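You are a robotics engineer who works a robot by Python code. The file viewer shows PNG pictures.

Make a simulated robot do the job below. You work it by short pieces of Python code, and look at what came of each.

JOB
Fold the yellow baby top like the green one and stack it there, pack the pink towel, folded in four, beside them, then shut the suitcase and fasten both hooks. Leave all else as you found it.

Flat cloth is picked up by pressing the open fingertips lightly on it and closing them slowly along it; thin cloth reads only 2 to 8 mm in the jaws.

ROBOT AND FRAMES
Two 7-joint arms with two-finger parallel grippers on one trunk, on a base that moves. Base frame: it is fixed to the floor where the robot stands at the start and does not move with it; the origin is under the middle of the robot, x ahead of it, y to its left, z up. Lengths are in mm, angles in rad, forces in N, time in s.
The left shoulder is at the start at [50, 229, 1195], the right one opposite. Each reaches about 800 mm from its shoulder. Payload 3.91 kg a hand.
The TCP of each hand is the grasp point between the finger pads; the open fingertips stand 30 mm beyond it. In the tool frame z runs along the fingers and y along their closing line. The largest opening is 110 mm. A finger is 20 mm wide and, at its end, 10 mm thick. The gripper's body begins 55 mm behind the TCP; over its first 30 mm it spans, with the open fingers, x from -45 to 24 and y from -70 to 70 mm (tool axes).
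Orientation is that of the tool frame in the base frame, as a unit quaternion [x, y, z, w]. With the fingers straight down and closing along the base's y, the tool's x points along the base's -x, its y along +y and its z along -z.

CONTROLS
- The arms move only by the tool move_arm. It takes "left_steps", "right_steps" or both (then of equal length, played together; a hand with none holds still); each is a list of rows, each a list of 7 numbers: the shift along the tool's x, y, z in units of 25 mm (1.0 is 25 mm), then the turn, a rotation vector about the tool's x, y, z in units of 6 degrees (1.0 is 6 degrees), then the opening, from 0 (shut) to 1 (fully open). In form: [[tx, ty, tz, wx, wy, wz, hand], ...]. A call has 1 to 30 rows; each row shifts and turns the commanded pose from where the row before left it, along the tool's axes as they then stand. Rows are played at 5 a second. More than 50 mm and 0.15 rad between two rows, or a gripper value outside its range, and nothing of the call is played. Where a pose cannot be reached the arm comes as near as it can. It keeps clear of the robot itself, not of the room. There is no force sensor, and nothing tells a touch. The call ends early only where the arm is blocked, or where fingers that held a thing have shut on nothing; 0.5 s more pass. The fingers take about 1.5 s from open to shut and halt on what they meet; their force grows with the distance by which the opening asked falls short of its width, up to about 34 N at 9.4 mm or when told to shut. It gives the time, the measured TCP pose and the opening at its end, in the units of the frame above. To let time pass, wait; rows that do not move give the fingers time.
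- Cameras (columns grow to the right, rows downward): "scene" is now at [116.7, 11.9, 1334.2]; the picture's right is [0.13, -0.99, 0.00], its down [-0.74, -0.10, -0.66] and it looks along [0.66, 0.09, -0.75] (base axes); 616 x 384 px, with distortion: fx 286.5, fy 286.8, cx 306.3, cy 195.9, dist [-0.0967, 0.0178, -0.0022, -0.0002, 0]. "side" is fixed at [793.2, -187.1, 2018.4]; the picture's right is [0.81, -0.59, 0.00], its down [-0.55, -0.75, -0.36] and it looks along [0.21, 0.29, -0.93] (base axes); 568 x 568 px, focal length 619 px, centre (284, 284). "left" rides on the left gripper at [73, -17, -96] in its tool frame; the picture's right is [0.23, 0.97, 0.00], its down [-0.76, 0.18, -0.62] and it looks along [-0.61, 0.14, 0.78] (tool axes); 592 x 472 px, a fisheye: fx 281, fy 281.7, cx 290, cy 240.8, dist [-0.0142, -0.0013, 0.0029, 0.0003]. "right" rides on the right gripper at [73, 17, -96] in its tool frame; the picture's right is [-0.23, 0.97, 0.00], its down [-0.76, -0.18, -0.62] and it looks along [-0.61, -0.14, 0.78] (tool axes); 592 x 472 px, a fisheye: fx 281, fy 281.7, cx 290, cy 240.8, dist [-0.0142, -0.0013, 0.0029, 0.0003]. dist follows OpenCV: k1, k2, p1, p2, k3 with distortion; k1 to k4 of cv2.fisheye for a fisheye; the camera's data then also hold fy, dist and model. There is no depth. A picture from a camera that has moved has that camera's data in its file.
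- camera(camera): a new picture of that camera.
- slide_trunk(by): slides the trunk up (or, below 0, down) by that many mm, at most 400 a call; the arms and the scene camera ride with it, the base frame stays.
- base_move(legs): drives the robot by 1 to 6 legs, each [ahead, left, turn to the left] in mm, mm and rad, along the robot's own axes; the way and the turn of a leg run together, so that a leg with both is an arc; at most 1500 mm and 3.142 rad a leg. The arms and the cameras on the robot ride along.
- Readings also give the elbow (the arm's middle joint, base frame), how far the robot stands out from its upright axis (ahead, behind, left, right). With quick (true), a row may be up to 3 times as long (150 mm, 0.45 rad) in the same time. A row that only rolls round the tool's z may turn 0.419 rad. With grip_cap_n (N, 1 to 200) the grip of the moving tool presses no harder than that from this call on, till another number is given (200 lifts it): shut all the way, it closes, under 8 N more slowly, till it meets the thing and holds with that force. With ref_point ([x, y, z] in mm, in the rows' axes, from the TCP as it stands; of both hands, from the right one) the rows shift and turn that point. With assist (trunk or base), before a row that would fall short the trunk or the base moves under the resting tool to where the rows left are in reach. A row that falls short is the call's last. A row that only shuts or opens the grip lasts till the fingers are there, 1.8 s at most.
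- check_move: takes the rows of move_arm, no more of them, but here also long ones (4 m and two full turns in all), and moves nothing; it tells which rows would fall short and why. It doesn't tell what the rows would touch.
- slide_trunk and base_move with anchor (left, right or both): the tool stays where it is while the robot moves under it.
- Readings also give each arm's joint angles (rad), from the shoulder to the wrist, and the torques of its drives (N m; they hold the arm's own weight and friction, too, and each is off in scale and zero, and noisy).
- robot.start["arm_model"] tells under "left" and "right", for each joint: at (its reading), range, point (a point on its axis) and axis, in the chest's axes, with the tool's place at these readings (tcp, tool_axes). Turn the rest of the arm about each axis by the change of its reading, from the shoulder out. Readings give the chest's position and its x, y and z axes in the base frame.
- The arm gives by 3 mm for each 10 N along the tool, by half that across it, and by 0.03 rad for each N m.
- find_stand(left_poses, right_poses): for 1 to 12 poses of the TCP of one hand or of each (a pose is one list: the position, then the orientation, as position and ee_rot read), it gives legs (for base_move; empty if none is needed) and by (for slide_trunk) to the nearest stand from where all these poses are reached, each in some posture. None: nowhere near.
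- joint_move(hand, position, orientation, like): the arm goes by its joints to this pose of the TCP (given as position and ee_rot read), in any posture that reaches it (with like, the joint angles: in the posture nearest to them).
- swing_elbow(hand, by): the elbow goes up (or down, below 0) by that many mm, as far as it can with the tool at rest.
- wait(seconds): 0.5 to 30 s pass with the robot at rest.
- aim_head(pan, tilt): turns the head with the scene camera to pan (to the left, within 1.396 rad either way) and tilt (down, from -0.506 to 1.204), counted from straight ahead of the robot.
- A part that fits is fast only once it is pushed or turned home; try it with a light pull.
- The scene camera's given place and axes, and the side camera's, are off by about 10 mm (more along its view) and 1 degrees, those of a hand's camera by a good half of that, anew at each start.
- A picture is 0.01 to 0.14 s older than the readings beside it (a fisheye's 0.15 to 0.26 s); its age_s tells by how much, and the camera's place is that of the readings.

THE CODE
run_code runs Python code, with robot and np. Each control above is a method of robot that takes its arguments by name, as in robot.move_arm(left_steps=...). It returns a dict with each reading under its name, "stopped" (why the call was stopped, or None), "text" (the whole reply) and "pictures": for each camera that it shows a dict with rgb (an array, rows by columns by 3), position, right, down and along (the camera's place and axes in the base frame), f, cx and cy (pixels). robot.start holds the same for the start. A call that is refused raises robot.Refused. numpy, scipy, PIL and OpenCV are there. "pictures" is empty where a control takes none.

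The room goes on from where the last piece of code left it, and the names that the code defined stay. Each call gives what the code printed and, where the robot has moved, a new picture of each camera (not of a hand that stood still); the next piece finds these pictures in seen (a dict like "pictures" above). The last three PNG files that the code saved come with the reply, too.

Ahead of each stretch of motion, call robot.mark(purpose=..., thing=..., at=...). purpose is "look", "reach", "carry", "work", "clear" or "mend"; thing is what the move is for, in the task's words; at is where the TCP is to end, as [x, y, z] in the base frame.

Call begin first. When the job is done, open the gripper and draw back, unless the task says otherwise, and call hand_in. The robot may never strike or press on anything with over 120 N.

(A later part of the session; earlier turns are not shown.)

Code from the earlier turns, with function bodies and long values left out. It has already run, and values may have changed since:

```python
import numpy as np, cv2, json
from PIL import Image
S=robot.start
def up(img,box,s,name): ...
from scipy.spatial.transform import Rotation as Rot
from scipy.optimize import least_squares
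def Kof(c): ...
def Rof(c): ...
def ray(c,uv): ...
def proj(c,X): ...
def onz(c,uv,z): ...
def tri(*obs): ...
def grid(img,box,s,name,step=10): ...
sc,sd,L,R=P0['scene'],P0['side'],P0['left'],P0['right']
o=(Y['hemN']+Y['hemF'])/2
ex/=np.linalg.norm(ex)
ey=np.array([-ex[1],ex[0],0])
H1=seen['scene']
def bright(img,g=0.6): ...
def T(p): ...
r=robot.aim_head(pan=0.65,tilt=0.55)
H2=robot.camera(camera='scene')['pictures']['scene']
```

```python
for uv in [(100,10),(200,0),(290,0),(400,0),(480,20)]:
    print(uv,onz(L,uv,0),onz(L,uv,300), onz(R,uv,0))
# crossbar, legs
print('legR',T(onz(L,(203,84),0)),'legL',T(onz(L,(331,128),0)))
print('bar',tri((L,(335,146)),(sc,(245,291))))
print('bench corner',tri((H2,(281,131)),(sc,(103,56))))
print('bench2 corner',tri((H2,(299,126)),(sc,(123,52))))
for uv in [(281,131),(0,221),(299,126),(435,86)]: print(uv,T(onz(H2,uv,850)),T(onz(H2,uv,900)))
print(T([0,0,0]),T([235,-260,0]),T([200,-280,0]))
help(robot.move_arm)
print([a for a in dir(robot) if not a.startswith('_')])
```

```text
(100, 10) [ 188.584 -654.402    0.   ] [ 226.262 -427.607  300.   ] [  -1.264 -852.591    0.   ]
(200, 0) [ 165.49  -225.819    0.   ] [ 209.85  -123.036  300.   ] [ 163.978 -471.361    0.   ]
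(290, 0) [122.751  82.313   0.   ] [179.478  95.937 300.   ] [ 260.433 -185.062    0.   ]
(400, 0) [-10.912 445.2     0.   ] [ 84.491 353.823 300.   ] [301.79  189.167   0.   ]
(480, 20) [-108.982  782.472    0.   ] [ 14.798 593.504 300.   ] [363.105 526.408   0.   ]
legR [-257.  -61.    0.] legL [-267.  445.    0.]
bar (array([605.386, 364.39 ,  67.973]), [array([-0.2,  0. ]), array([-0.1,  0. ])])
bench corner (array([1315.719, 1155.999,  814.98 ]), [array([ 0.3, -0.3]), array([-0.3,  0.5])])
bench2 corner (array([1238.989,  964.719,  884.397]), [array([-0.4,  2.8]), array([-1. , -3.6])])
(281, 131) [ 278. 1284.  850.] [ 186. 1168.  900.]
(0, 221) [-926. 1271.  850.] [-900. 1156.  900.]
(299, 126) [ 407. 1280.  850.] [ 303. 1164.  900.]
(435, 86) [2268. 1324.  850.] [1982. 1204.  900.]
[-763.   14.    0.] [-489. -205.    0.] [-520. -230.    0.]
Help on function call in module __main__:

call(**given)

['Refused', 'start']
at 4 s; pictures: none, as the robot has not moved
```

```python
from scipy.interpolate import PchipInterpolator
from scipy.spatial.transform import Slerp, RotationSpline
np.set_printoptions(precision=2,suppress=True,linewidth=160)
TH=np.arctan2(ex[1],ex[0]); RT=Rot.from_euler('z',TH); O=np.array([o[0],o[1],0.])
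def B(p): return RT.apply(np.array(p,float))+O
def T(p): return RT.inv().apply(np.array(p,float)-O)
def ori(cam,tilt=0,tdir=0):
    """table-frame: tool x (camera side) at azimuth cam; fingers lean by tilt toward azimuth tdir"""
    a=np.radians(cam); x=np.array([np.cos(a),np.sin(a),0]); z=np.array([0,0,-1.]); y=np.cross(z,x)
    d=np.radians(tdir); ax=np.cross(z,[np.cos(d),np.sin(d),0])
    return Rot.from_rotvec(ax*np.radians(tilt))*Rot.from_matrix(np.c_[x,y,z])
ST=dict(S)
def upd(r):
    for k,v in r.items():
        if k!='pictures': ST[k]=v
    return r
def cur(h):
    Rr=RT.inv()*Rot.from_quat(ST[h+'_ee_rot']); p=T(ST[h+'_position'])
    return p+Rr.apply([0,0,30]),Rr,ST[h+'_opening']
def basepose():
    x,y,a=ST['robot x, y, heading']; p=T([x,y,0]); return p[0],p[1],np.degrees(a-TH)
def rep():
    print('t',ST['clock'],'stopped',ST.get('stopped'),'base',np.round(basepose(),1),'chest z',ST['chest position'][2],'out',ST['stands out'])
    for h in('left','right'):
        p,Rr,g=cur(h); M=Rr.as_matrix()
        print(' ',h,'tip',p.round(1),'open',g,'cam az %.0f'%np.degrees(np.arctan2(M[1,0],M[0,0])),'z',M[:,2],'elbow',T(ST[h+'_elbow']).round(0))
        print('     q',np.array(ST[h+'_joint angles']),'tau',np.array(ST[h+'_joint torques']))
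AM=S['arm_model']
def fk(h,q,pts=False):
    m=AM[h]; Rm=np.eye(3); t=np.zeros(3); P=[]; A=[]
    for i in range(7):
        a=np.array(m['axis'][i]); a=a/np.linalg.norm(a); p=np.array(m['point'][i])
        P.append(Rm@p+t); A.append(Rm@a)
        Ri=Rot.from_rotvec(a*(q[i]-m['at'][i])).as_matrix()
        t=Rm@(p-Ri@p)+t; Rm=Rm@Ri
    tcp=Rm@np.array(m['tcp'])+t; Rt=Rm@np.array(m['tool_axes']).T
    return (tcp,Rt,np.array(P),np.array(A)) if pts else (tcp,Rt)
def ik(h,tip,Rr,stand,cz,q0,w=0.02):
    Rb=Rot.from_euler('z',stand[2],degrees=True); c=np.array([stand[0],stand[1],cz])
    tcp=Rb.inv().apply(np.array(tip,float)-Rr.apply([0,0,30])-c); Rg=(Rb.inv()*Rr).as_matrix()
    rg=np.array(AM[h]['range']); q0=np.clip(q0,rg[:,0]+.031,rg[:,1]-.031)
    def f(q):
        p,Rm=fk(h,q); return np.r_[(p-tcp)/100,Rot.from_matrix(Rm@Rg.T).as_rotvec()*3,w*(q-q0)]
    s=least_squares(f,q0,bounds=(rg[:,0]+.03,rg[:,1]-.03)); e=f(s.x)
    _,_,P,_=fk(h,s.x,True)
    return s.x,np.linalg.norm(e[:3])*100,np.degrees(np.linalg.norm(e[3:6])/3),Rb.apply(P)+c
def simik(h,wps,stand,cz,q0=None,n=4):
    q=np.array(ST[h+'_joint angles']) if q0 is None else np.array(q0)
    for w in wps:
        q,e,ea,P=ik(h,w[0],w[1],stand,cz,q)
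        print(h[0],np.round(w[0]),'err %.0f %.0f'%(e,ea),'q',q,'elb',P[3].round(0),'wr',P[5].round(0),'ext %.0f'%np.linalg.norm(P[5]-P[1]))
    return q
def mkrows(W,v=45,wv=0.135,ease=True,start=None):
    """W: {hand:[(tip,Rot,open_mm[,speed])...]} same length; smooth path from the present pose"""
    hs=list(W); K={h:[(start or {}).get(h,cur(h))]+list(W[h]) for h in hs}; n=len(K[hs[0]])
    for sc_ in (1,1.08,1.17,1.27,1.4,1.55,1.75,2,2.4):
        dt=[]
        for i in range(1,n):
            d=0.3
            for h in hs:
                a,b=K[h][i-1],K[h][i]; vv=b[3] if len(b)>3 else v
                ta=np.array(a[0])-a[1].apply([0,0,30]); tb=np.array(b[0])-b[1].apply([0,0,30])
                d=max(d,np.linalg.norm(tb-ta)/vv,(a[1].inv()*b[1]).magnitude()/wv,abs(a[2]-b[2])/16)
            dt.append(d)
        t=np.r_[0,np.cumsum(dt)]; N=int(np.ceil(t[-1]*sc_))+(1 if ease and t[-1]>1.5 else 0)
        s=np.arange(N+1,dtype=float)
        if ease and N>3:
            wgt=np.ones(N); wgt[0]=wgt[-1]=.5; s=np.r_[0,np.cumsum(wgt)]
        s=s/s[-1]*t[-1]; s[-1]=t[-1]; out={}; ok=True
        for h in hs:
            P=np.array([k[0] for k in K[h]],float); G=np.array([k[2] for k in K[h]],float)
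            Pi=PchipInterpolator(t,P)(s) if n>2 else P[0]+(P[1]-P[0])*(s/t[-1])[:,None]
            Ri=Slerp(t,Rot.concatenate([k[1] for k in K[h]]))(s); G[0]=GC.get(h,G[0]); Gi=np.interp(s,t,G)
            C=Pi-Ri.apply([0,0,30]); rows=[]
            for i in range(N):
                d=Ri[i].inv().apply(C[i+1]-C[i]); rv=(Ri[i].inv()*Ri[i+1]).as_rotvec()
                if np.linalg.norm(d)>49.5 or np.linalg.norm(rv)>.149: ok=False
                rows.append([float(x) for x in np.r_[d/25,np.degrees(rv)/6,np.clip(Gi[i+1]/110,0,1)]])
            out[h]=rows
        if ok: return out
    raise ValueError('rows')
GC={'left':110,'right':110}
def play(rows,**kw):
    N=len(next(iter(rows.values()))); k=int(np.ceil(N/30)); m=int(np.ceil(N/k))
    for i in range(0,N,m):
        r=upd(robot.move_arm(**{h+'_steps':v[i:i+m] for h,v in rows.items()},**kw))
        for h,v in rows.items(): GC[h]=v[i:i+m][-1][6]*110
        if r['stopped']: print('STOPPED',r['stopped']); break
    return r
def go(left=None,right=None,v=45,wv=0.135,check=False,ease=True,start=None,**kw):
    W={h:w for h,w in(('left',left),('right',right)) if w}
    rows=mkrows(W,v,wv,ease,start)
    if check:
        N=len(next(iter(rows.values()))); print('rows',N)
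        if N>30: rows=mkrows(W,v,wv,ease,start); rows={h:merge(r_) for h,r_ in rows.items()}
        print(robot.check_move(**{h+'_steps':v_ for h,v_ in rows.items()})['text']); return
    return play(rows,**kw)
def merge(rows):
    k=int(np.ceil(len(rows)/30)); out=[]
    for i in range(0,len(rows),k):
        p=np.zeros(3); Rr=Rot.identity()
        for r_ in rows[i:i+k]:
            p=p+Rr.apply(r_[:3]); Rr=Rr*Rot.from_rotvec(np.radians(np.array(r_[3:6])*6))
        out.append([float(x) for x in np.r_[p,np.degrees(Rr.as_rotvec())/6,r_[6]]])
    return out
def mark(purpose,thing,tip,Rr=None):
    p=np.array(tip,float)-(Rr.apply([0,0,30]) if Rr is not None else [0,0,-30])
    robot.mark(purpose=purpose,thing=thing,at=[float(x) for x in B(p).round(0)])
def legs_to(*poses,frm=None):
    x,y,a=frm or basepose(); out=[]
    for X,Y_,A in poses:
        da=np.radians(A-a); d=Rot.from_euler('z',-a,degrees=True).apply([X-x,Y_-y,0])[:2]
        if abs(da)>1e-6:
            V=np.array([[np.sin(da),-(1-np.cos(da))],[1-np.cos(da),np.sin(da)]])/da; d=np.linalg.solve(V,d)
        out.append([float(d[0]),float(d[1]),float(da)]); x,y,a=X,Y_,A
    return out
rep()
SA=(-610,180,0)
for cam in (90,-90):
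    print('left cam',cam)
    simik('left',[((-250,300,900),ori(180)),((-200,260,850),ori(135 if cam>0 else -135)),((-190,250,758),ori(cam)),((-70,250,880),ori(cam,15,0)),((55,250,775),ori(cam,30,0))],SA,1140)
    print('right cam',cam)
    simik('right',[((-150,-10,900),ori(180)),((-120,10,850),ori(135 if cam>0 else -135)),((-105,15,758),ori(cam)),((-70,15,820),ori(cam,0,0)),((-25,15,775),ori(cam,0,0))],SA,1140)
print(legs_to((-745,130,3),SA))
```

```text
t 0.0 stopped None base [-764.1   10.2    9.3] chest z 1195.1 out [560.0, 300.0, 490.0, 320.0]
  left tip [-401.2  221.8  911.7] open 110.0 cam az -170 z [-0. -0. -1.] elbow [-560.  475. 1101.]
     q [ 1.15  0.73 -1.3   2.03  1.29 -1.69  1.24] tau [10.86 -0.37  6.63  1.34  0.15 -0.13  0.03]
  right tip [-209.8 -146.1  883.1] open 110.0 cam az -171 z [ 0.  0. -1.] elbow [-480.  -78.  990.]
     q [ 0.75 -0.34  0.48  1.48 -0.62 -2.01 -0.46] tau [12.4  -1.49 -2.38  2.56  0.06  0.02 -0.04]
left cam 90
l [-250  300  900] err 0 0 q [ 1.22  0.67 -1.26  2.14  1.39 -1.79  1.4 ] elb [-318.  586. 1059.] wr [-250.  300. 1120.] ext 329
l [-200  260  850] err 0 0 q [ 1.24  0.52 -1.4   1.86  1.29 -1.65  0.53] elb [-295.  545. 1051.] wr [-200.  260. 1070.] ext 396
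l [-190  250  758] err 0 0 q [ 1.17  0.45 -1.59  1.69  1.19 -1.43 -0.3 ] elb [-295.  527. 1028.] wr [-190.  250.  978.] ext 434
l [-70 250 880] err 0 0 q [ 1.4   0.41 -1.49  1.55  1.18 -1.47 -0.42] elb [-271.  514. 1093.] wr [-127.  250. 1092.] ext 464
l [ 55 250 775] err 0 0 q [ 1.26  0.19 -1.61  0.98  0.91 -0.99 -0.56] elb [-267.  448. 1044.] wr [-55. 250. 966.] ext 557
right cam 90
r [-150  -10  900] err 75 11 q [ 0.56 -0.37  0.22  1.71 -0.53 -1.98 -0.31] elb [-389.   59.  904.] wr [-140.  -10. 1057.] ext 430
r [-120   10  850] err 40 5 q [ 0.6  -0.37  0.21  1.55 -0.49 -1.98  0.57] elb [-379.   60.  912.] wr [-111.   10. 1038.] ext 464
r [-105   15  758] err 0 0 q [ 0.55 -0.37  0.25  1.43 -0.47 -1.89  1.39] elb [-392.   59.  902.] wr [-105.   15.  978.] ext 487
r [-70  15 820] err 0 0 q [ 0.74 -0.37  0.28  1.33 -0.5  -1.98  1.39] elb [-350.   57.  938.] wr [ -70.   15. 1040.] ext 504
r [-25  15 775] err 0 0 q [ 0.85 -0.3   0.33  0.97 -0.45 -1.75  1.47] elb [-323.   35.  958.] wr [-25.  15. 995.] ext 558
left cam -90
l [-250  300  900] err 0 0 q [ 1.22  0.67 -1.26  2.14  1.39 -1.79  1.4 ] elb [-318.  586. 1059.] wr [-250.  300. 1120.] ext 329
l [-200  260  850] err 0 0 q [ 1.12  0.49 -1.27  1.86  1.21 -1.75  2.07] elb [-303.  539. 1024.] wr [-200.  260. 1070.] ext 396
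l [-190  250  758] err 0 0 q [ 0.91  0.42 -1.26  1.69  0.98 -1.64  2.73] elb [-326.  518.  967.] wr [-190.  250.  978.] ext 434
l [-70 250 880] err 0 0 q [ 1.18  0.36 -1.18  1.55  0.96 -1.67  2.61] elb [-283.  500. 1033.] wr [-127.  250. 1093.] ext 464
l [ 55 250 775] err 0 0 q [ 1.11  0.17 -1.3   0.98  0.7  -1.1   2.46] elb [-281.  444. 1008.] wr [-55. 250. 966.] ext 557
right cam -90
r [-150  -10  900] err 75 11 q [ 0.56 -0.37  0.22  1.71 -0.53 -1.98 -0.31] elb [-389.   59.  904.] wr [-140.  -10. 1057.] ext 430
r [-120   10  850] err 40 5 q [ 0.6  -0.37  0.21  1.55 -0.49 -1.98 -1.  ] elb [-379.   60.  912.] wr [-111.   10. 1038.] ext 464
r [-105   15  758] err 0 0 q [ 0.52 -0.24  0.08  1.43 -0.26 -1.94 -1.61] elb [-392.   22.  889.] wr [-105.   15.  978.] ext 487
r [-70  15 820] err 0 0 q [ 0.74 -0.37  0.28  1.33 -0.5  -1.98 -1.75] elb [-350.   57.  937.] wr [ -70.   15. 1040.] ext 504
r [-25  15 775] err 0 0 q [ 0.85 -0.3   0.33  0.97 -0.45 -1.75 -1.67] elb [-323.   35.  958.] wr [-25.  15. 995.] ext 558
[[31.877903293842717, 117.10646112752953, -0.10994737055035655], [136.27815301587526, 46.45428458948179, -0.05235987755982989]]
at 4 s; pictures: none, as the robot has not moved
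```

```python
mark('reach','yellow baby top',(-190,250,850))
r=upd(robot.base_move(legs=legs_to((-745,130,3),SA)))
rep()
r=upd(robot.aim_head(pan=-0.08,tilt=0.85))
```

```text
t 6.6 stopped None base [-613.2  182.9   -0.1] chest z 1195.0 out [570.0, 300.0, 490.0, 320.0]
  left tip [-219.7  327.8  911.5] open 110.0 cam az -180 z [-0. -0. -1.] elbow [-335.  603. 1101.]
     q [ 1.15  0.73 -1.3   2.03  1.29 -1.69  1.24] tau [10.66 -0.21  6.59  1.38  0.19 -0.13  0.03]
  right tip [-92.  -66.9 883. ] open 110.0 cam az 180 z [ 0.  0. -1.] elbow [-348.   46.  990.]
     q [ 0.75 -0.34  0.48  1.48 -0.62 -2.01 -0.46] tau [12.12 -1.49 -2.39  2.38  0.08  0.   -0.01]
at 8 s; pictures: scene, right, left, side
```

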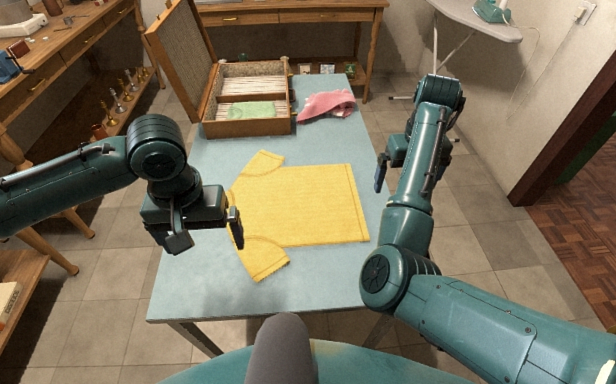

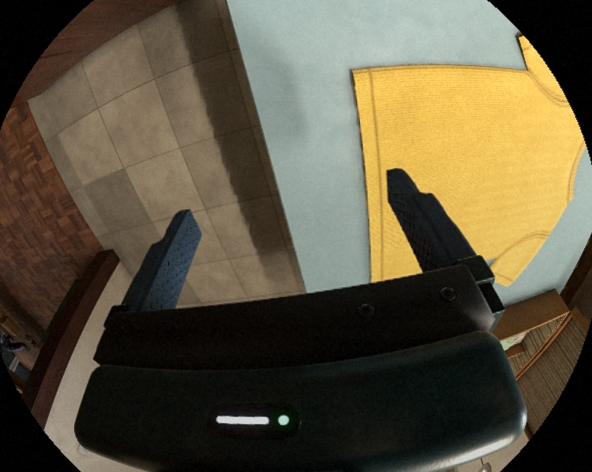

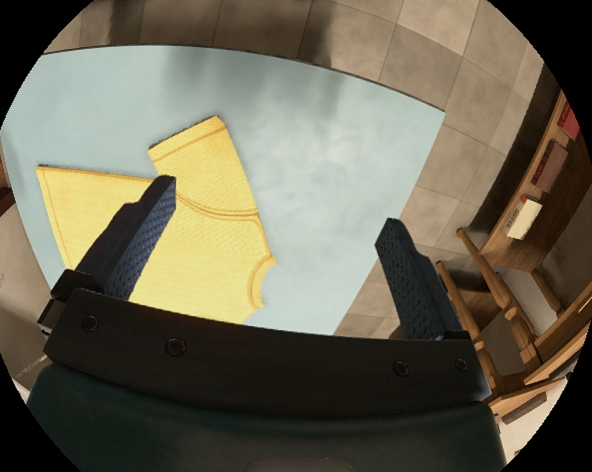

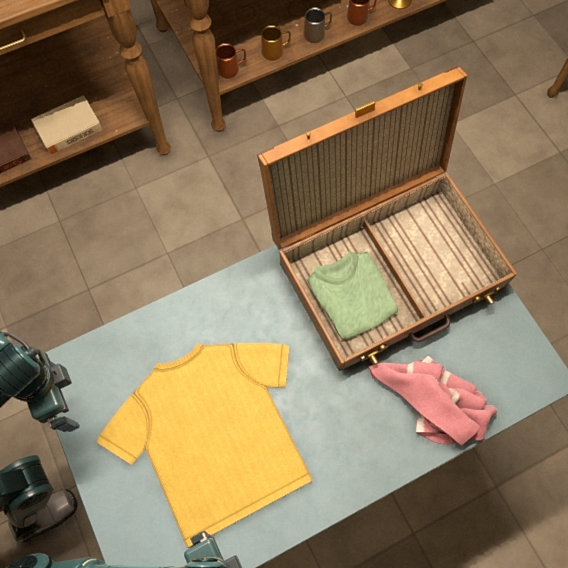

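```python
PA={k:dict(v) for k,v in seen.items()}; STA=dict(ST)
def tiles(items,name,r=16,s=8,cols=5):
    out=[]
    for img,(x,y),lab in items:
        x=int(round(x)); y=int(round(y)); pad=cv2.copyMakeBorder(img,r,r+1,r,r+1,cv2.BORDER_CONSTANT)
        t=cv2.resize(pad[y:y+2*r+1,x:x+2*r+1],None,fx=s,fy=s,interpolation=cv2.INTER_CUBIC).copy(); c=int((r+.5)*s)
        for k in range(-r,r+1,2):
            cv2.line(t,(c+k*s,0),(c+k*s,4 if k%10 else 10),(255,255,255),1); cv2.line(t,(0,c+k*s),(4 if k%10 else 10,c+k*s),(255,255,255),1)
        cv2.drawMarker(t,(c,c),(255,0,0),cv2.MARKER_CROSS,9,1); cv2.putText(t,'%s %d,%d'%(lab,x,y),(12,t.shape[0]-8),0,.45,(255,0,255),1)
        out.append(t)
    while len(out)%cols: out.append(np.zeros_like(out[0]))
    Image.fromarray(np.vstack([np.hstack(out[i:i+cols]) for i in range(0,len(out),cols)])).save(name)
A_={'scene':dict(hemN=(369,240),hemF=(351,164),slN_lo=(290,261),slN_hi=(256,283),slF_lo=(284,157),slF_hi=(261,150),tNL=(146,320),tFR=(346,73),cFL=(290,116),cBL=(201,122)),
'left':dict(hemN=(36,167),slN_lo=(148,150),slN_hi=(218,115),tNL=(445,112),neckN=(276,259)),
'right':dict(hemN=(352,70),pitN=(528,71),slN_lo=(519,36),slF_hi=(507,287),slF_lo=(495,284))}
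tiles([(PA[c]['rgb'],uv,c[0]+k) for c in A_ for k,uv in A_[c].items()],'a.png',14,8)
grid(bright(PA['left']['rgb']),(90,150,460,360),3,'b.png')
grid(bright(PA['right']['rgb']),(110,150,480,360),3,'c.png')
for h in('left','right'):
    Rr=Rot.from_quat(ST[h+'_ee_rot']); p=np.array(ST[h+'_position'])
    print(h,[proj(PA[h],p+Rr.apply([x,y,30])).round(1) for y in(-55,55) for x in(10,-10)])
```

```text
left [array([187.2, 166.1]), array([185.9, 199.7]), array([392.1, 208.4]), array([378.1, 236.6])]
right [array([190.1, 208.2]), array([203.9, 236.2]), array([393.3, 166.5]), array([394.6, 199.8])]
at 8 s; pictures: a.png, b.png, c.png
```

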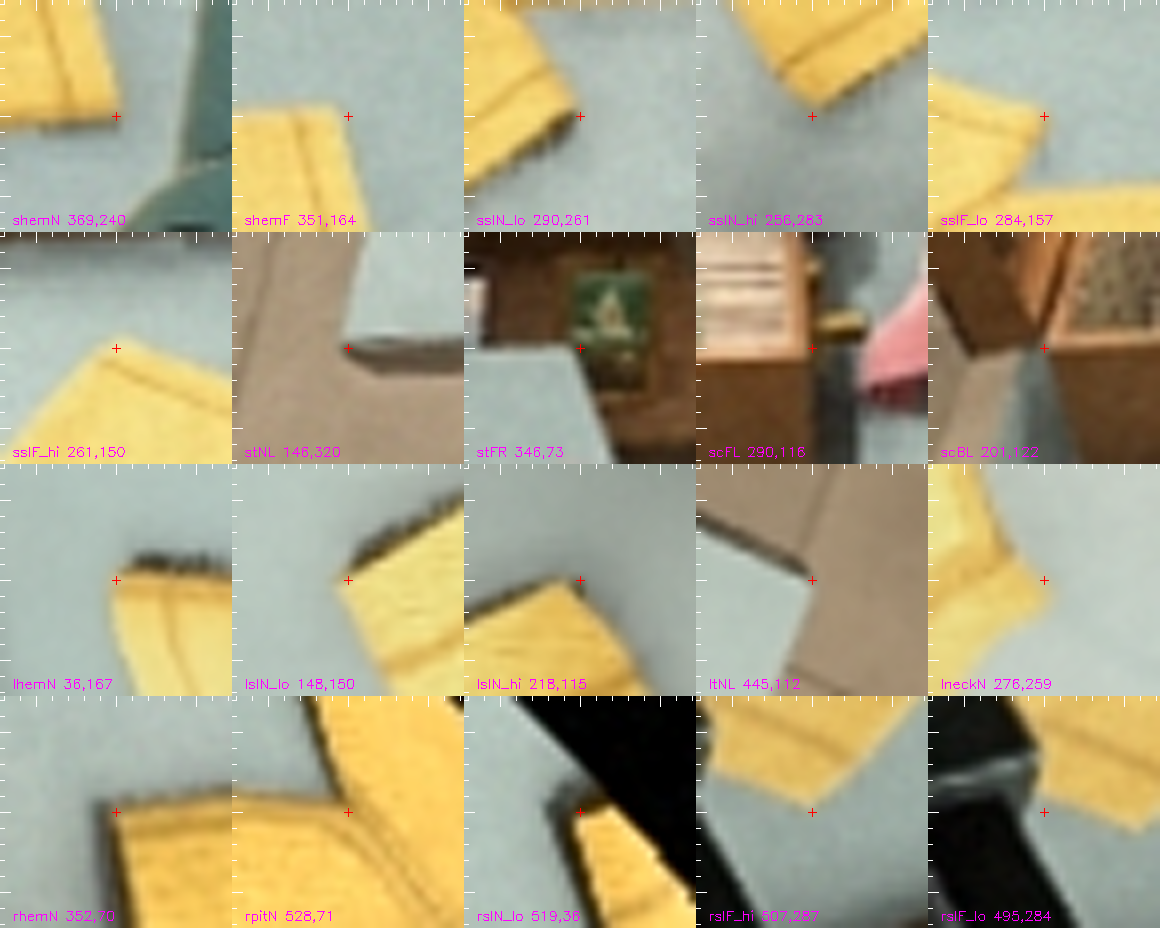

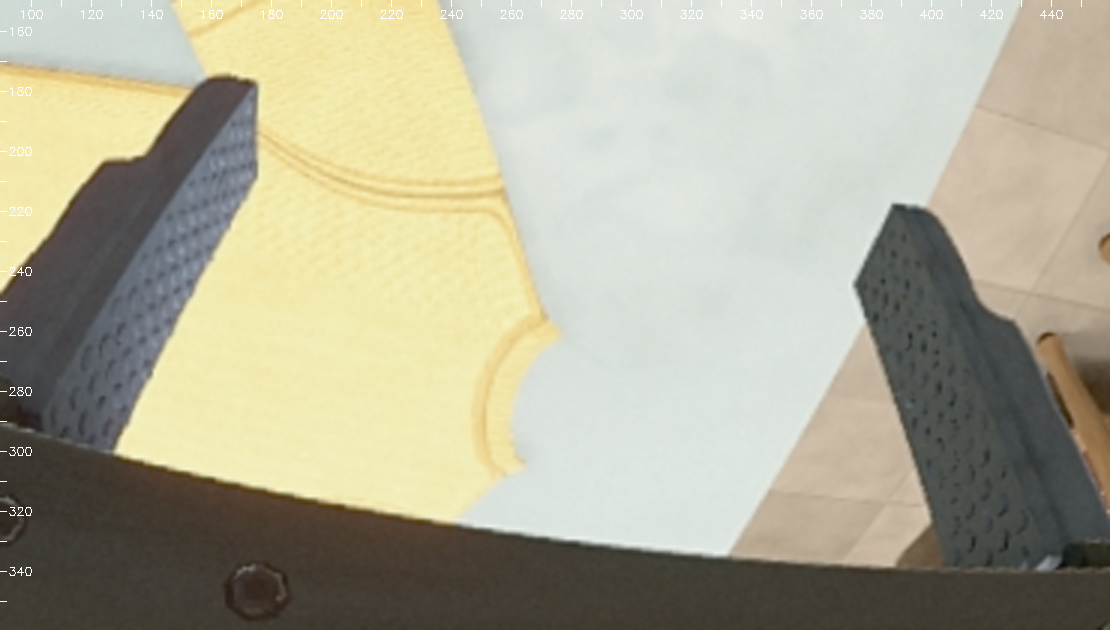

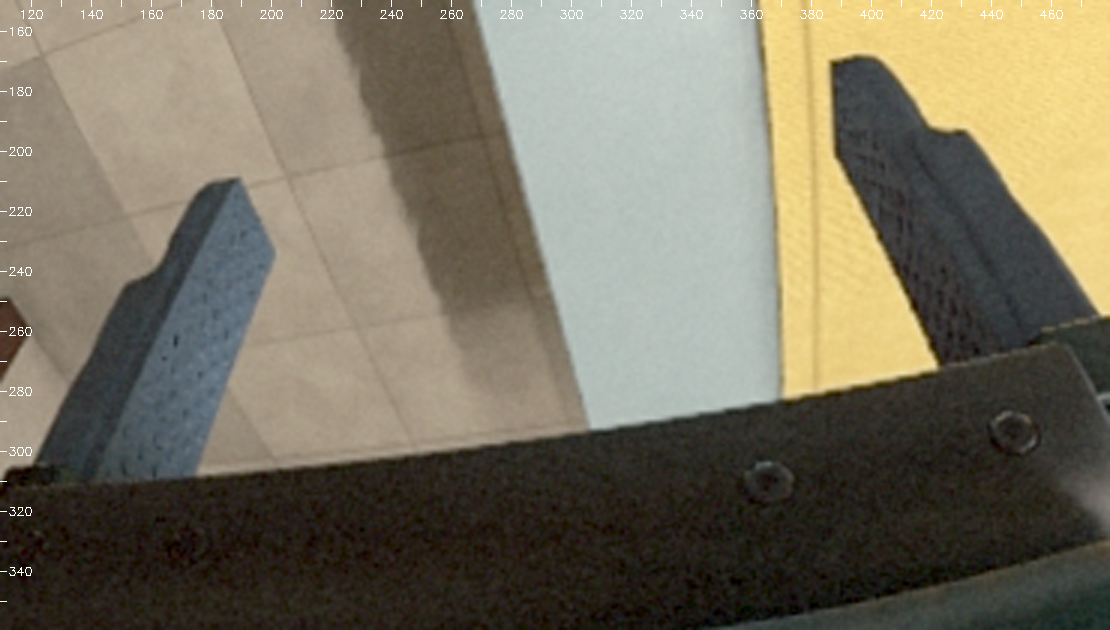

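```python
def adj(c,x,tf=True):
    """camera with mount offset x (camera frame), given in the table frame"""
    Rm=Rof(c); p=np.array(c['position'])+Rm@x[:3]; Rm=Rm@Rot.from_rotvec(x[3:6]).as_matrix()
    if tf: p=T(p); Rm=RT.inv().as_matrix()@Rm
    d=dict(c); d.update(position=p,right=Rm[:,0],down=Rm[:,1],along=Rm[:,2]); return d
VIEWS=[('side',sd,dict(hemN=(187.5,547),hemF=(311.7,480.3),pitN=(145.5,448),pitF=(266,387),slN_lo=(131,464),slN_hi=(96,441),slF_lo=(285,386),slF_hi=(288.5,345),neckN=(156,362),neckF=(197,343),tNL=(31,359),cFL=(341,365),cFR=(516.3,273.5),cBL=(279.5,250),cBR=(446,173))),
('scene',sc,dict(hemN=(381,204.7),hemF=(390.7,142.6),slF_lo=(335.5,126),slF_hi=(318.5,114.3),slN_lo=(306,199),pitN=(305.5,188),neckN=(266,157.5),neckF=(278,138),tNL=(186,206),tNR=(410.7,263.7),tFR=(422.7,69.6),cFL=(352.3,93.5),cFR=(368.7,47.7),cBL=(278,81.7),cBR=(310,40.5))),
('scene',PA['scene'],dict(hemN=(369.5,240),hemF=(350,162.5),slN_lo=(289.5,260),slN_hi=(256,282.3),slF_lo=(284.5,156.3),slF_hi=(261.5,148.6),tNL=(145,319),tFR=(345.3,72.6),cFL=(289.8,117.3),cBL=(201.3,122.2))),
('left',L,dict(slN_lo=(204,275.5),slN_hi=(264,268),tNR=(39,151.5))),
('left',PA['left'],dict(hemN=(35.5,166),slN_lo=(146.3,150),slN_hi=(216.3,114.8),tNL=(445,111.6),neckN=(277,261.5),neckF=(264.5,305))),
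('right',R,dict(tNR=(351.7,47.3),slN_lo=(543.5,177),slN_hi=(579.5,153))),
('right',PA['right'],dict(hemN=(352,69.6),pitN=(527.7,70),slN_lo=(518.5,36.3),slF_hi=(507,286.3),slF_lo=(494.3,281.5)))]
FING={'left':[(175,177),(175,208),(387,217.5),(374.5,244.5)],'right':[(189.5,209),(201.5,234),(386.5,170),(387.5,200)]}
CN=['side','scene','left','right']
def bundle(VIEWS,zg,extra=None):
    names=sorted({k for v in VIEWS for k in v[2]}); X0=[]
    for n in names:
        ob=[(adj(c,CAL[t]),f[n]) for t,c,f in VIEWS if n in f]
        X0.append(tri(*ob)[0] if len(ob)>1 else onz(*ob[0],760))
    nv=len(VIEWS)
    def un(x): return x[:24].reshape(4,6),x[24:24+6*nv].reshape(nv,6),x[24+6*nv:-4].reshape(-1,3),x[-4:]
    def f(x,show=False):
        C,V,X,(zt,zc,fw,fz)=un(x); res=[]
        for i,t in enumerate(CN): res+=list(C[i]/(np.array([8,8,14,.015,.015,.015])*(1 if i<2 else .55)))
        for i,(t,c,ft) in enumerate(VIEWS):
            res+=list(V[i]/({'side':np.array([.01]*3+[1e-5]*3),'scene':np.array([2]*3+[.002]*3)}.get(t,np.array([2.5]*3+[.004]*3))))
            cc=adj(c,C[CN.index(t)]+V[i]); e=proj(cc,X[[names.index(n) for n in ft]])-np.array(list(ft.values()))
            if show: print(t,np.abs(e).max().round(1),end=' | ')
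            res+=list(e.ravel()/.6)
        for h in FING:
            Rr=RT.inv()*Rot.from_quat(STA[h+'_ee_rot']); p=T(STA[h+'_position'])
            e=proj(adj(PA[h],C[CN.index(h)]),np.array([p+Rr.apply([a,b,fz]) for b in(-55,55) for a in(fw,-fw)]))-np.array(FING[h]); res+=list(e.ravel()/.7)
            if show: print('fing',np.abs(e).max().round(1),end=' | ')
        for n,Xi in zip(names,X):
            g=zg(n)
            if g is not None: res.append((Xi[2]-{'t':zt,'y':zt+3,'c':zc}[g])/.7)
        res+=[(fw-10)/1,(fz-30)/.5]
        if extra: res+=extra(zt)
        return np.array(res)
    x0=np.r_[np.concatenate([CAL[t] for t in CN]),np.zeros(6*nv),np.ravel(X0),757,833,10,30]
    s=least_squares(f,x0,loss='soft_l1',x_scale='jac'); f(s.x,True); C,V,X,z=un(s.x); print('\nz',z)
    return {t:C[i] for i,t in enumerate(CN)},dict(zip(names,X)),z,V
CAL={t:np.zeros(6) for t in CN}
zg=lambda n:{'t':'t','c':'c'}.get(n[0],'y' if n[0] in 'hpsn' else None)
CAL,XP,zz,V=bundle(VIEWS,zg)
for t in CN: print(t,CAL[t][:3],np.degrees(CAL[t][3:]))
for k,v in XP.items(): print(k,v.round(1))
```

```text
side 1.2 | scene 1.1 | scene 0.9 | left 0.2 | left 0.4 | right 0.4 | right 10.0 | fing 0.5 | fing 0.2 | 
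z [764.01 830.05   9.19  30.  ]
side [  1.03  -0.46 -10.25] [-0.14 -0.32  0.44]
scene [ 1.87 -6.05  6.72] [-0.43 -0.17  0.33]
left [ 4.44 -4.98  4.55] [ 0.09 -0.09  0.48]
right [ 1.55  1.39 -4.47] [ 0.41  0.36 -0.5 ]
cBL [276.3 436.5 830. ]
cBR [688.7 433.5 830.1]
cFL [271.2 161.2 830. ]
cFR [688.5 163.2 830.1]
hemF [121.   -1.3 767. ]
hemN [-143.4    0.1  767. ]
neckF [ 36.6 352.1 766.9]
neckN [-55.9 353.8 767. ]
pitF [124.  202.2 767. ]
pitN [-143.2  202.2  766.8]
slF_hi [206.  258.7 766.9]
slF_lo [160.8 188.1 767.7]
slN_hi [-225.1  261.1  767. ]
slN_lo [-179.2  188.   767.3]
tFR [692.7 -89.9 764. ]
tNL [-288.9  482.4  763.8]
tNR [-291.7  -87.1  764. ]
at 8 s; pictures: none, as the robot has not moved
```

```python
ZT=764
def cam(name,src=None):
    c=(src or seen)[name]; return adj(c,CAL[name])
def snap(name): return adj(robot.camera(camera=name)['pictures'][name],CAL[name])
WL=[((-203,275,850),ori(125),65),((-194,255,785),ori(90),34)]
WR=[((-112,-5,842),ori(-125),65),((-120,14,785),ori(-90),34)]
go(WL,WR,check=True)
mark('reach','yellow baby top: near sleeve and hem corner',(-194,255,765))
go(WL,WR); rep()
```

```text
rows 13
right hand would fall short: row 2, 3 (row 2: the arm would meet the robot's body; short by 7.0 mm and 0.087 rad; another posture of the arm reaches the last pose; with assist the robot looks for a place from which the rows are in reach)
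t 9.0 stopped None base [-612.7  183.    -0.1] chest z 1195.0 out [560.0, 300.0, 480.0, 310.0]
  left tip [-215.8  315.6  903.1] open 101.0 cam az 169 z [-0.  0. -1.] elbow [-328.  593. 1098.]
     q [ 1.16  0.69 -1.33  1.99  1.27 -1.68  1.06] tau [11.13 -1.27  6.54  1.53  0.11 -0.1   0.08]
  right tip [-95.  -57.4 880.9] open 101.0 cam az -174 z [ 0.  0. -1.] elbow [-352.   48.  986.]
     q [ 0.72 -0.34  0.44  1.49 -0.6  -2.02 -0.54] tau [11.99 -2.07 -2.14  2.69  0.09  0.05  0.04]
at 9 s; pictures: scene, right, left, side
```

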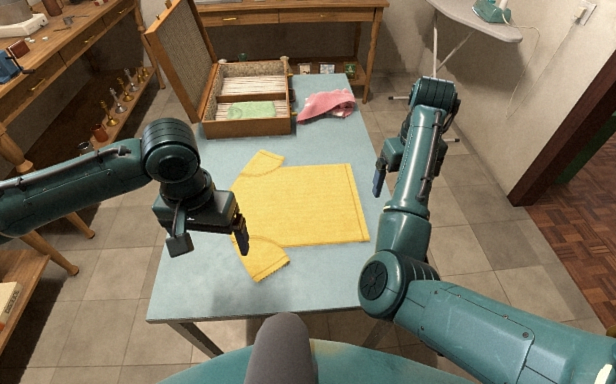

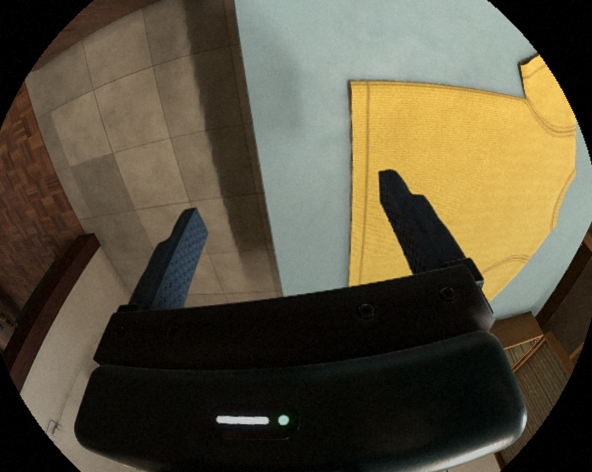

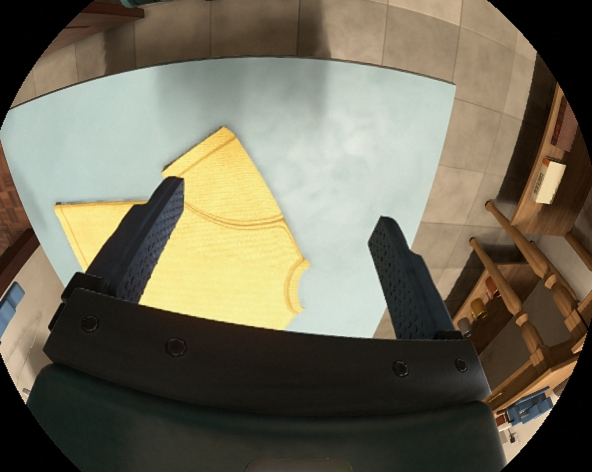

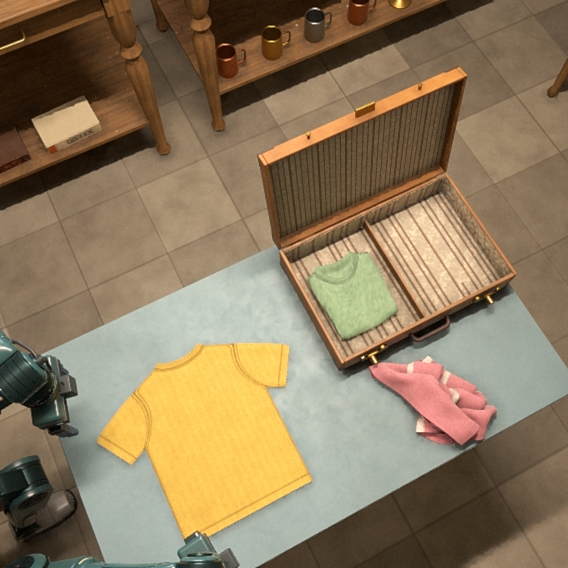

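```python
def chk(rows,**kw):
    N=len(next(iter(rows.values())))
    if N>30: rows={h:merge(r_) for h,r_ in rows.items()}
    return robot.check_move(**{h+'_steps':v_ for h,v_ in rows.items()},**kw)['text']
def sync():
    for h in GC: GC[h]=ST[h+'_opening']
def go(left=None,right=None,v=45,wv=0.135,check=False,ease=True,start=None,force=False,**kw):
    W={h:w for h,w in(('left',left),('right',right)) if w}
    rows=mkrows(W,v,wv,ease,start); txt=chk(rows); N=len(next(iter(rows.values())))
    if check: print('rows',N,txt); return 'short' not in txt
    if 'short' in txt and not force: raise RuntimeError('not played: '+txt)
    r=play(rows,**kw)
    for h in W:
        e=np.linalg.norm(cur(h)[0]-np.array(W[h][-1][0]))
        if e>4: print('NOTE',h,'ends %.1f mm off'%e, r['text'][:300] if e>12 else '')
    return r
sync()
print('base seen at',[onz(cam('left'),(130,5),z).round(0) for z in(0,100,200,300)],[onz(cam('left'),(143,0),z).round(0) for z in(0,100,200,300)])
up(seen['left']['rgb'],(40,0,240,60),5,'a.png')
for WR in ([((-98,-55,825),ori(-150),75),((-120,14,785),ori(-90),34)],
           [((-90,-40,825),ori(-150),75),((-120,14,785),ori(-90),34)],
           [((-100,-60,805),ori(-140),75),((-120,14,785),ori(-90),34)]):
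    go(None,WR,check=True)
```

```text
base seen at [array([-554., -265.,    0.]), array([-529., -208.,  100.]), array([-503., -151.,  200.]), array([-477.,  -94.,  300.])] [array([-560., -209.,    0.]), array([-534., -158.,  100.]), array([-507., -106.,  200.]), array([-481.,  -55.,  300.])]
rows 12 every row is in reach
rows 12 every row is in reach
rows 12 every row is in reach
at 9 s; pictures: scene, side, a.png
```

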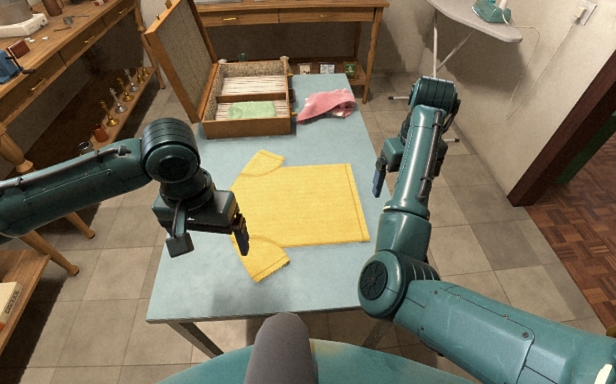

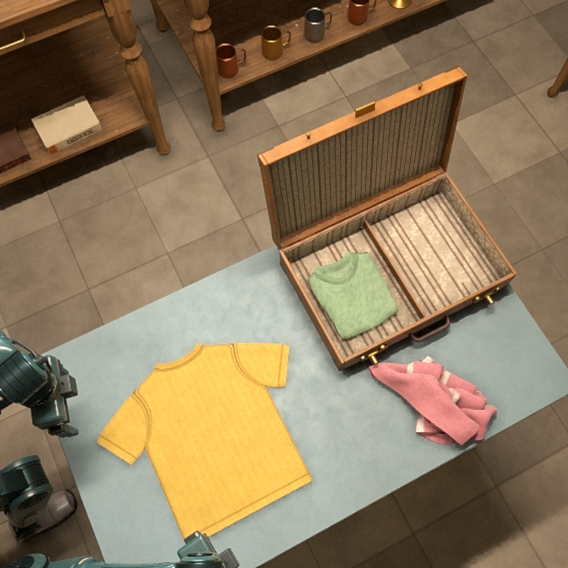

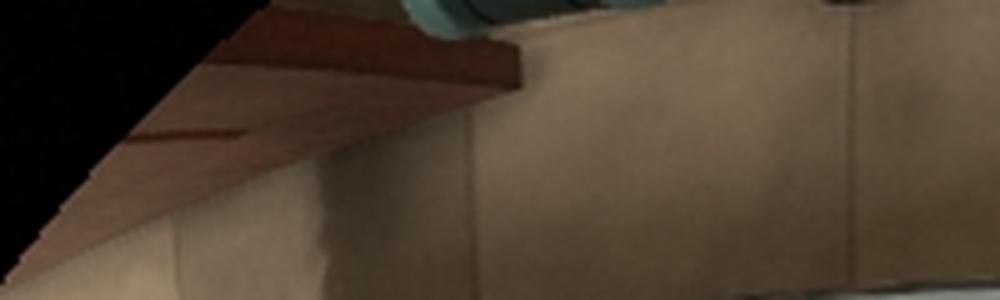

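```python
WL=[((-203,280,840),ori(135),68),((-194,255,785),ori(90),34)]
WR=[((-95,-38,828),ori(-145),72),((-120,14,785),ori(-90),34)]
mark('reach','yellow baby top: near sleeve and hem corner',(-194,255,765))
go(WL,WR); rep()
```

```text
t 12.4 stopped None base [-612.7  183.    -0.1] chest z 1194.8 out [550.0, 300.0, 400.0, 300.0]
  left tip [-193.5  253.8  785.1] open 33.6 cam az 90 z [ 0. -0. -1.] elbow [-299.  527. 1071.]
     q [ 1.13  0.45 -1.62  1.66  1.15 -1.38 -0.31] tau [11.98 -1.71  6.61  1.94  0.13 -0.18  0.09]
  right tip [-120.4   13.9  785.2] open 33.2 cam az -90 z [-0.  0. -1.] elbow [-412.   22.  932.]
     q [ 0.45 -0.23  0.07  1.45 -0.25 -1.89 -1.62] tau [10.75 -2.34 -0.38  3.5   0.06  0.01  0.  ]
at 12 s; pictures: scene, right, left, side
```

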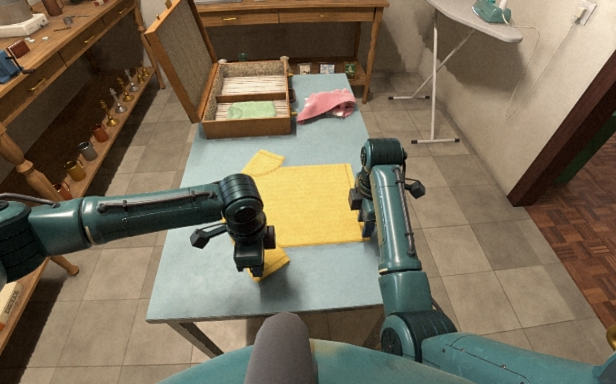

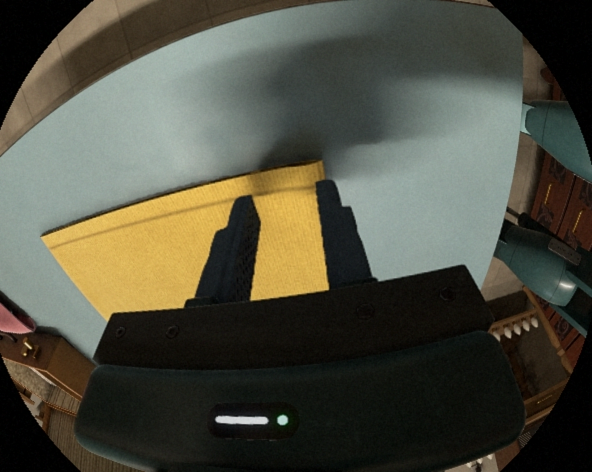

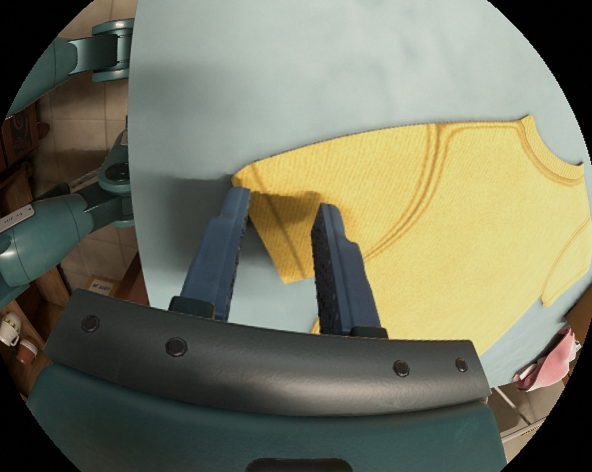

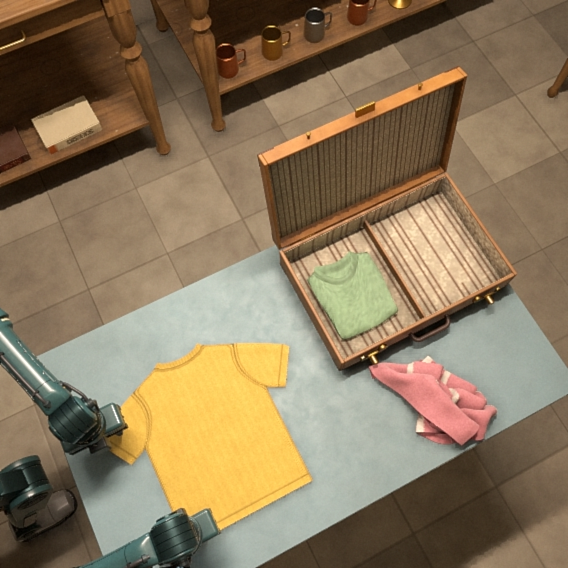

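```python
PB={k:dict(v) for k,v in seen.items()}
B_={'left':['slN_hi','slN_lo','neckN','neckF','slF_lo'],'right':['hemN','hemF']}
it=[]
for c in B_:
    for k in B_[c]:
        uv=proj(cam(c),XP[k]); print(c,k,uv); it.append((seen[c]['rgb'],uv,c[0]+k))
tiles(it,'a.png',16,8,4)
grid(bright(seen['left']['rgb']),(0,0,160,330),3,'b.png')
```

```text
left slN_hi [226.92 173.02]
left slN_lo [283.09 279.99]
left neckN [533.1 113.2]
left neckF [585.55 163.78]
left slF_lo [545.03 306.21]
right hemN [320.31 159.58]
right hemF [ 36.58 238.38]
at 12 s; pictures: a.png, b.png
```

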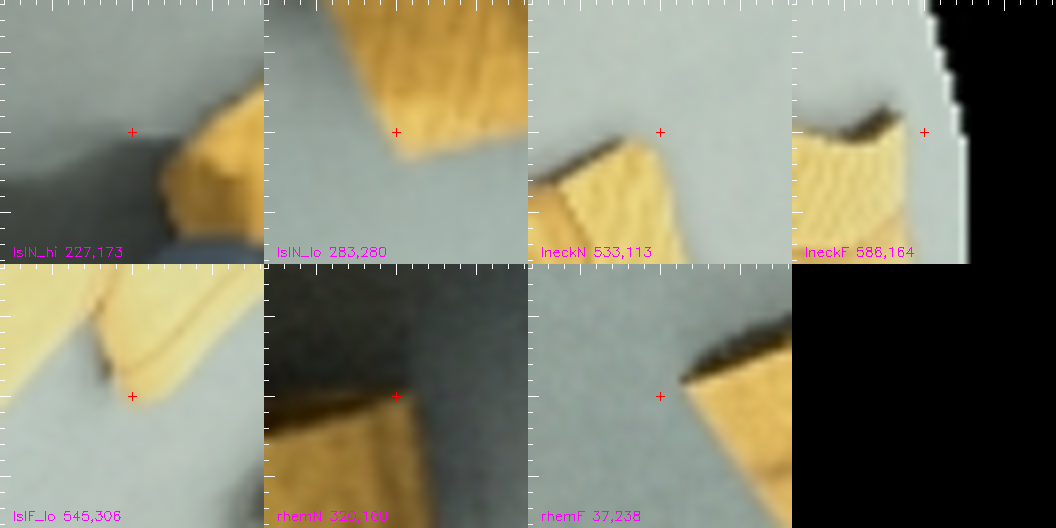

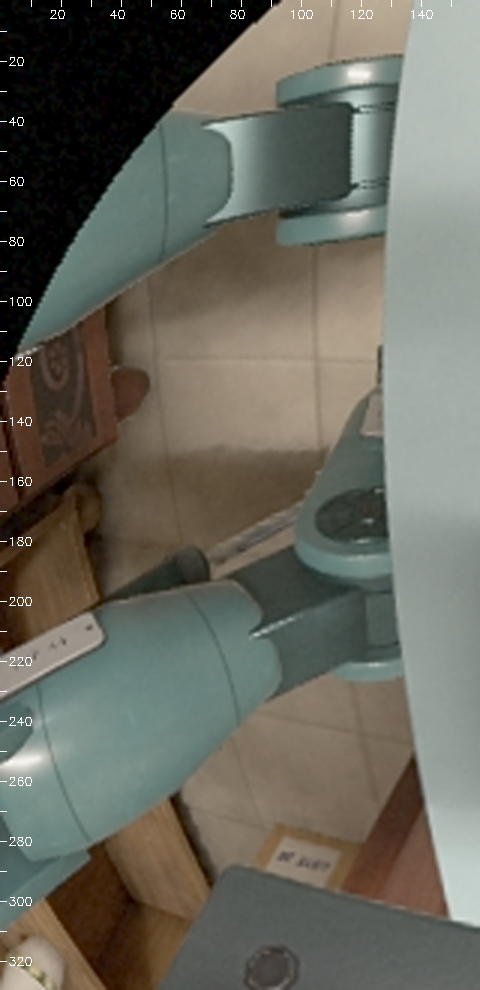

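```python
def jac(h):
    q=np.array(ST[h+'_joint angles']); p,Rm,P,A=fk(h,q,True); tip=p+Rm@[0,0,30]
    return np.array([np.cross(A[i],tip-P[i]) for i in range(7)])/1000
def fz(h,tau0):
    J=jac(h)[:6,2]; d=np.array(ST[h+'_joint torques'])[:6]-tau0[:6]
    return -(J@d)/(J@J)
def tau(h): return np.array(ST[h+'_joint torques'])
def step(left=None,right=None,n=1,g=None,**kw):
    """small table-frame shifts of the commanded pose"""
    rows={}
    for h,d in(('left',left),('right',right)):
        if d is None: continue
        dd=cur(h)[1].inv().apply(np.array(d,float))/25/n; g1=GC[h] if g is None else (g[h] if isinstance(g,dict) else g)
        rows[h]=[[*map(float,dd),0,0,0,float(np.clip((GC[h]+(g1-GC[h])*(i+1)/n)/110,0,1))] for i in range(n)]
    return play(rows,**kw)
step((1,0,-16),(1,0,-16),n=2); rep(); t0={h:tau(h) for h in GC}
done={h:False for h in GC}
for i in range(4):
    step(*[None if done[h] else (0,0,-2.5) for h in('left','right')])
    for h in GC:
        f=fz(h,t0[h]); print(i,h,cur(h)[0].round(1),'fz %.1f'%f,tau(h))
        if f>2.5: done[h]=True
    if all(done.values()): break
```

```text
t 13.3 stopped None base [-612.7  183.    -0.1] chest z 1194.8 out [550.0, 300.0, 400.0, 300.0]
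  left tip [-193.1  253.9  769. ] open 33.6 cam az 90 z [ 0. -0. -1.] elbow [-302.  525. 1064.]
     q [ 1.1   0.44 -1.63  1.62  1.12 -1.35 -0.32] tau [11.54 -2.06  6.33  1.69  0.06 -0.09  0.  ]
  right tip [-119.5   14.   769.1] open 33.2 cam az -90 z [-0.  0. -1.] elbow [-413.   21.  930.]
     q [ 0.44 -0.23  0.08  1.41 -0.24 -1.84 -1.61] tau [10.02 -2.14 -0.47  3.4   0.07  0.11  0.02]
0 left [-192.9  254.   766.9] fz 0.1 [11.59 -1.82  6.17  1.81  0.11 -0.14  0.02]
0 right [-119.   14.  767.] fz -0.0 [ 9.86 -2.19 -0.43  3.69  0.11  0.12  0.04]
1 left [-192.8  253.7  765.9] fz 3.0 [10.5  -1.85  5.51  1.1   0.08 -0.03  0.  ]
1 right [-119.6   14.1  764.9] fz 0.7 [ 9.76 -2.1  -0.44  3.15  0.15  0.04  0.02]
2 left [-192.9  253.8  766. ] fz 3.6 [10.16 -2.01  5.34  1.2  -0.04  0.04  0.04]
2 right [-118.8   14.   764.1] fz 4.8 [ 7.49 -1.72 -0.15  2.62  0.09 -0.1   0.04]
at 15 s; pictures: scene, right, left, side
```

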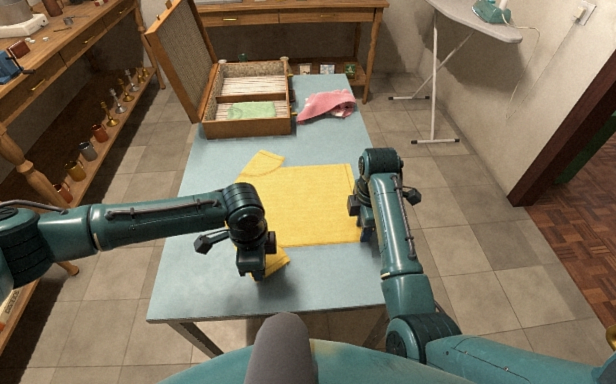

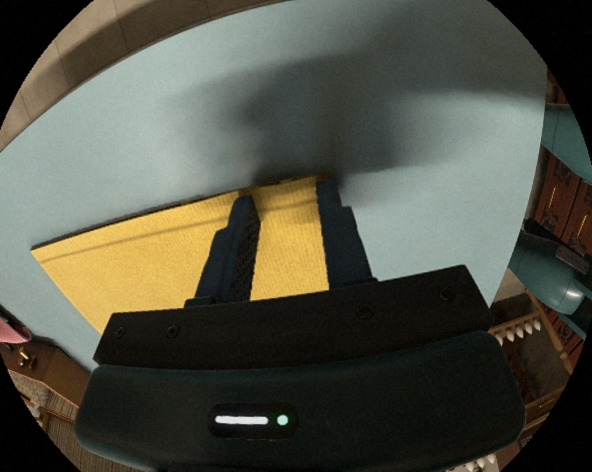

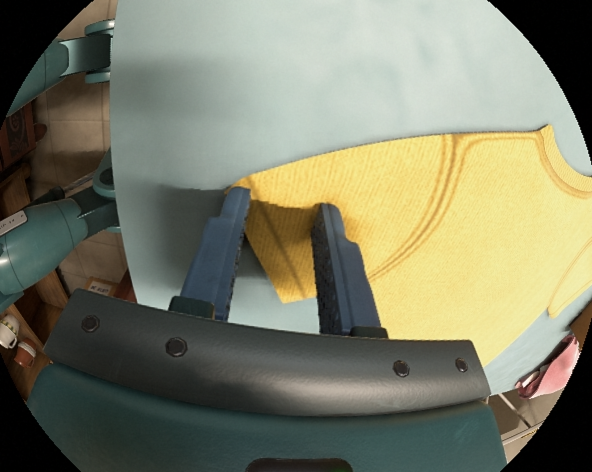

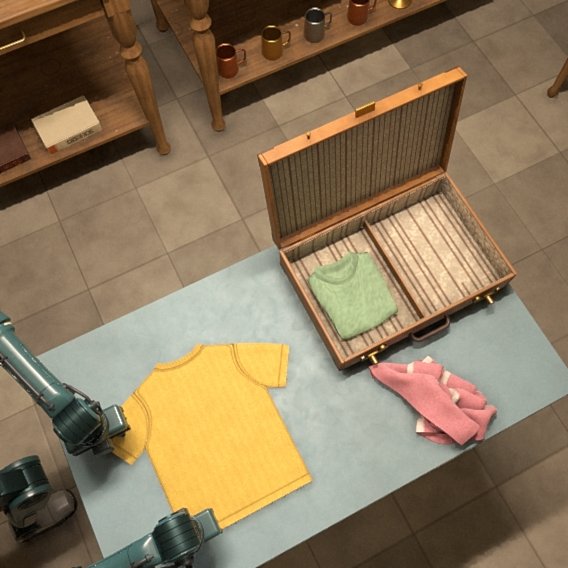

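```python
mark('work','yellow baby top: pinch the near side',(-180,254,765))
def pinch(left=None,right=None,n=5,**kw):
    rows={}
    for h,d in(('left',left),('right',right)):
        if d is None: continue
        dd=cur(h)[1].inv().apply(np.array(d,float))/25/n; g0=GC[h]
        rows[h]=[[*map(float,dd),0,0,0,float(max(0,g0*(1-(i+1)/n))/110)] for i in range(n)]+[[0,0,0,0,0,0,0]]
    return play(rows,**kw)
pinch((13,0,0),(13,0,0)); rep()
```

```text
t 16.2 stopped None base [-612.7  183.    -0.1] chest z 1195.2 out [560.0, 300.0, 400.0, 300.0]
  left tip [-180.9  253.7  765.8] open 4.0 cam az 90 z [-0. -0. -1.] elbow [-300.  519. 1063.]
     q [ 1.1   0.42 -1.62  1.56  1.14 -1.33 -0.37] tau [11.4  -1.54  5.45  0.83 -0.05 -0.1   0.01]
  right tip [-106.6   14.3  764.2] open 3.6 cam az -90 z [ 0.  0. -1.] elbow [-403.   13.  935.]
     q [ 0.48 -0.2   0.06  1.33 -0.21 -1.8  -1.58] tau [ 9.61 -1.56  0.25  2.61  0.11  0.28  0.  ]
at 16 s; pictures: scene, right, left, side
```

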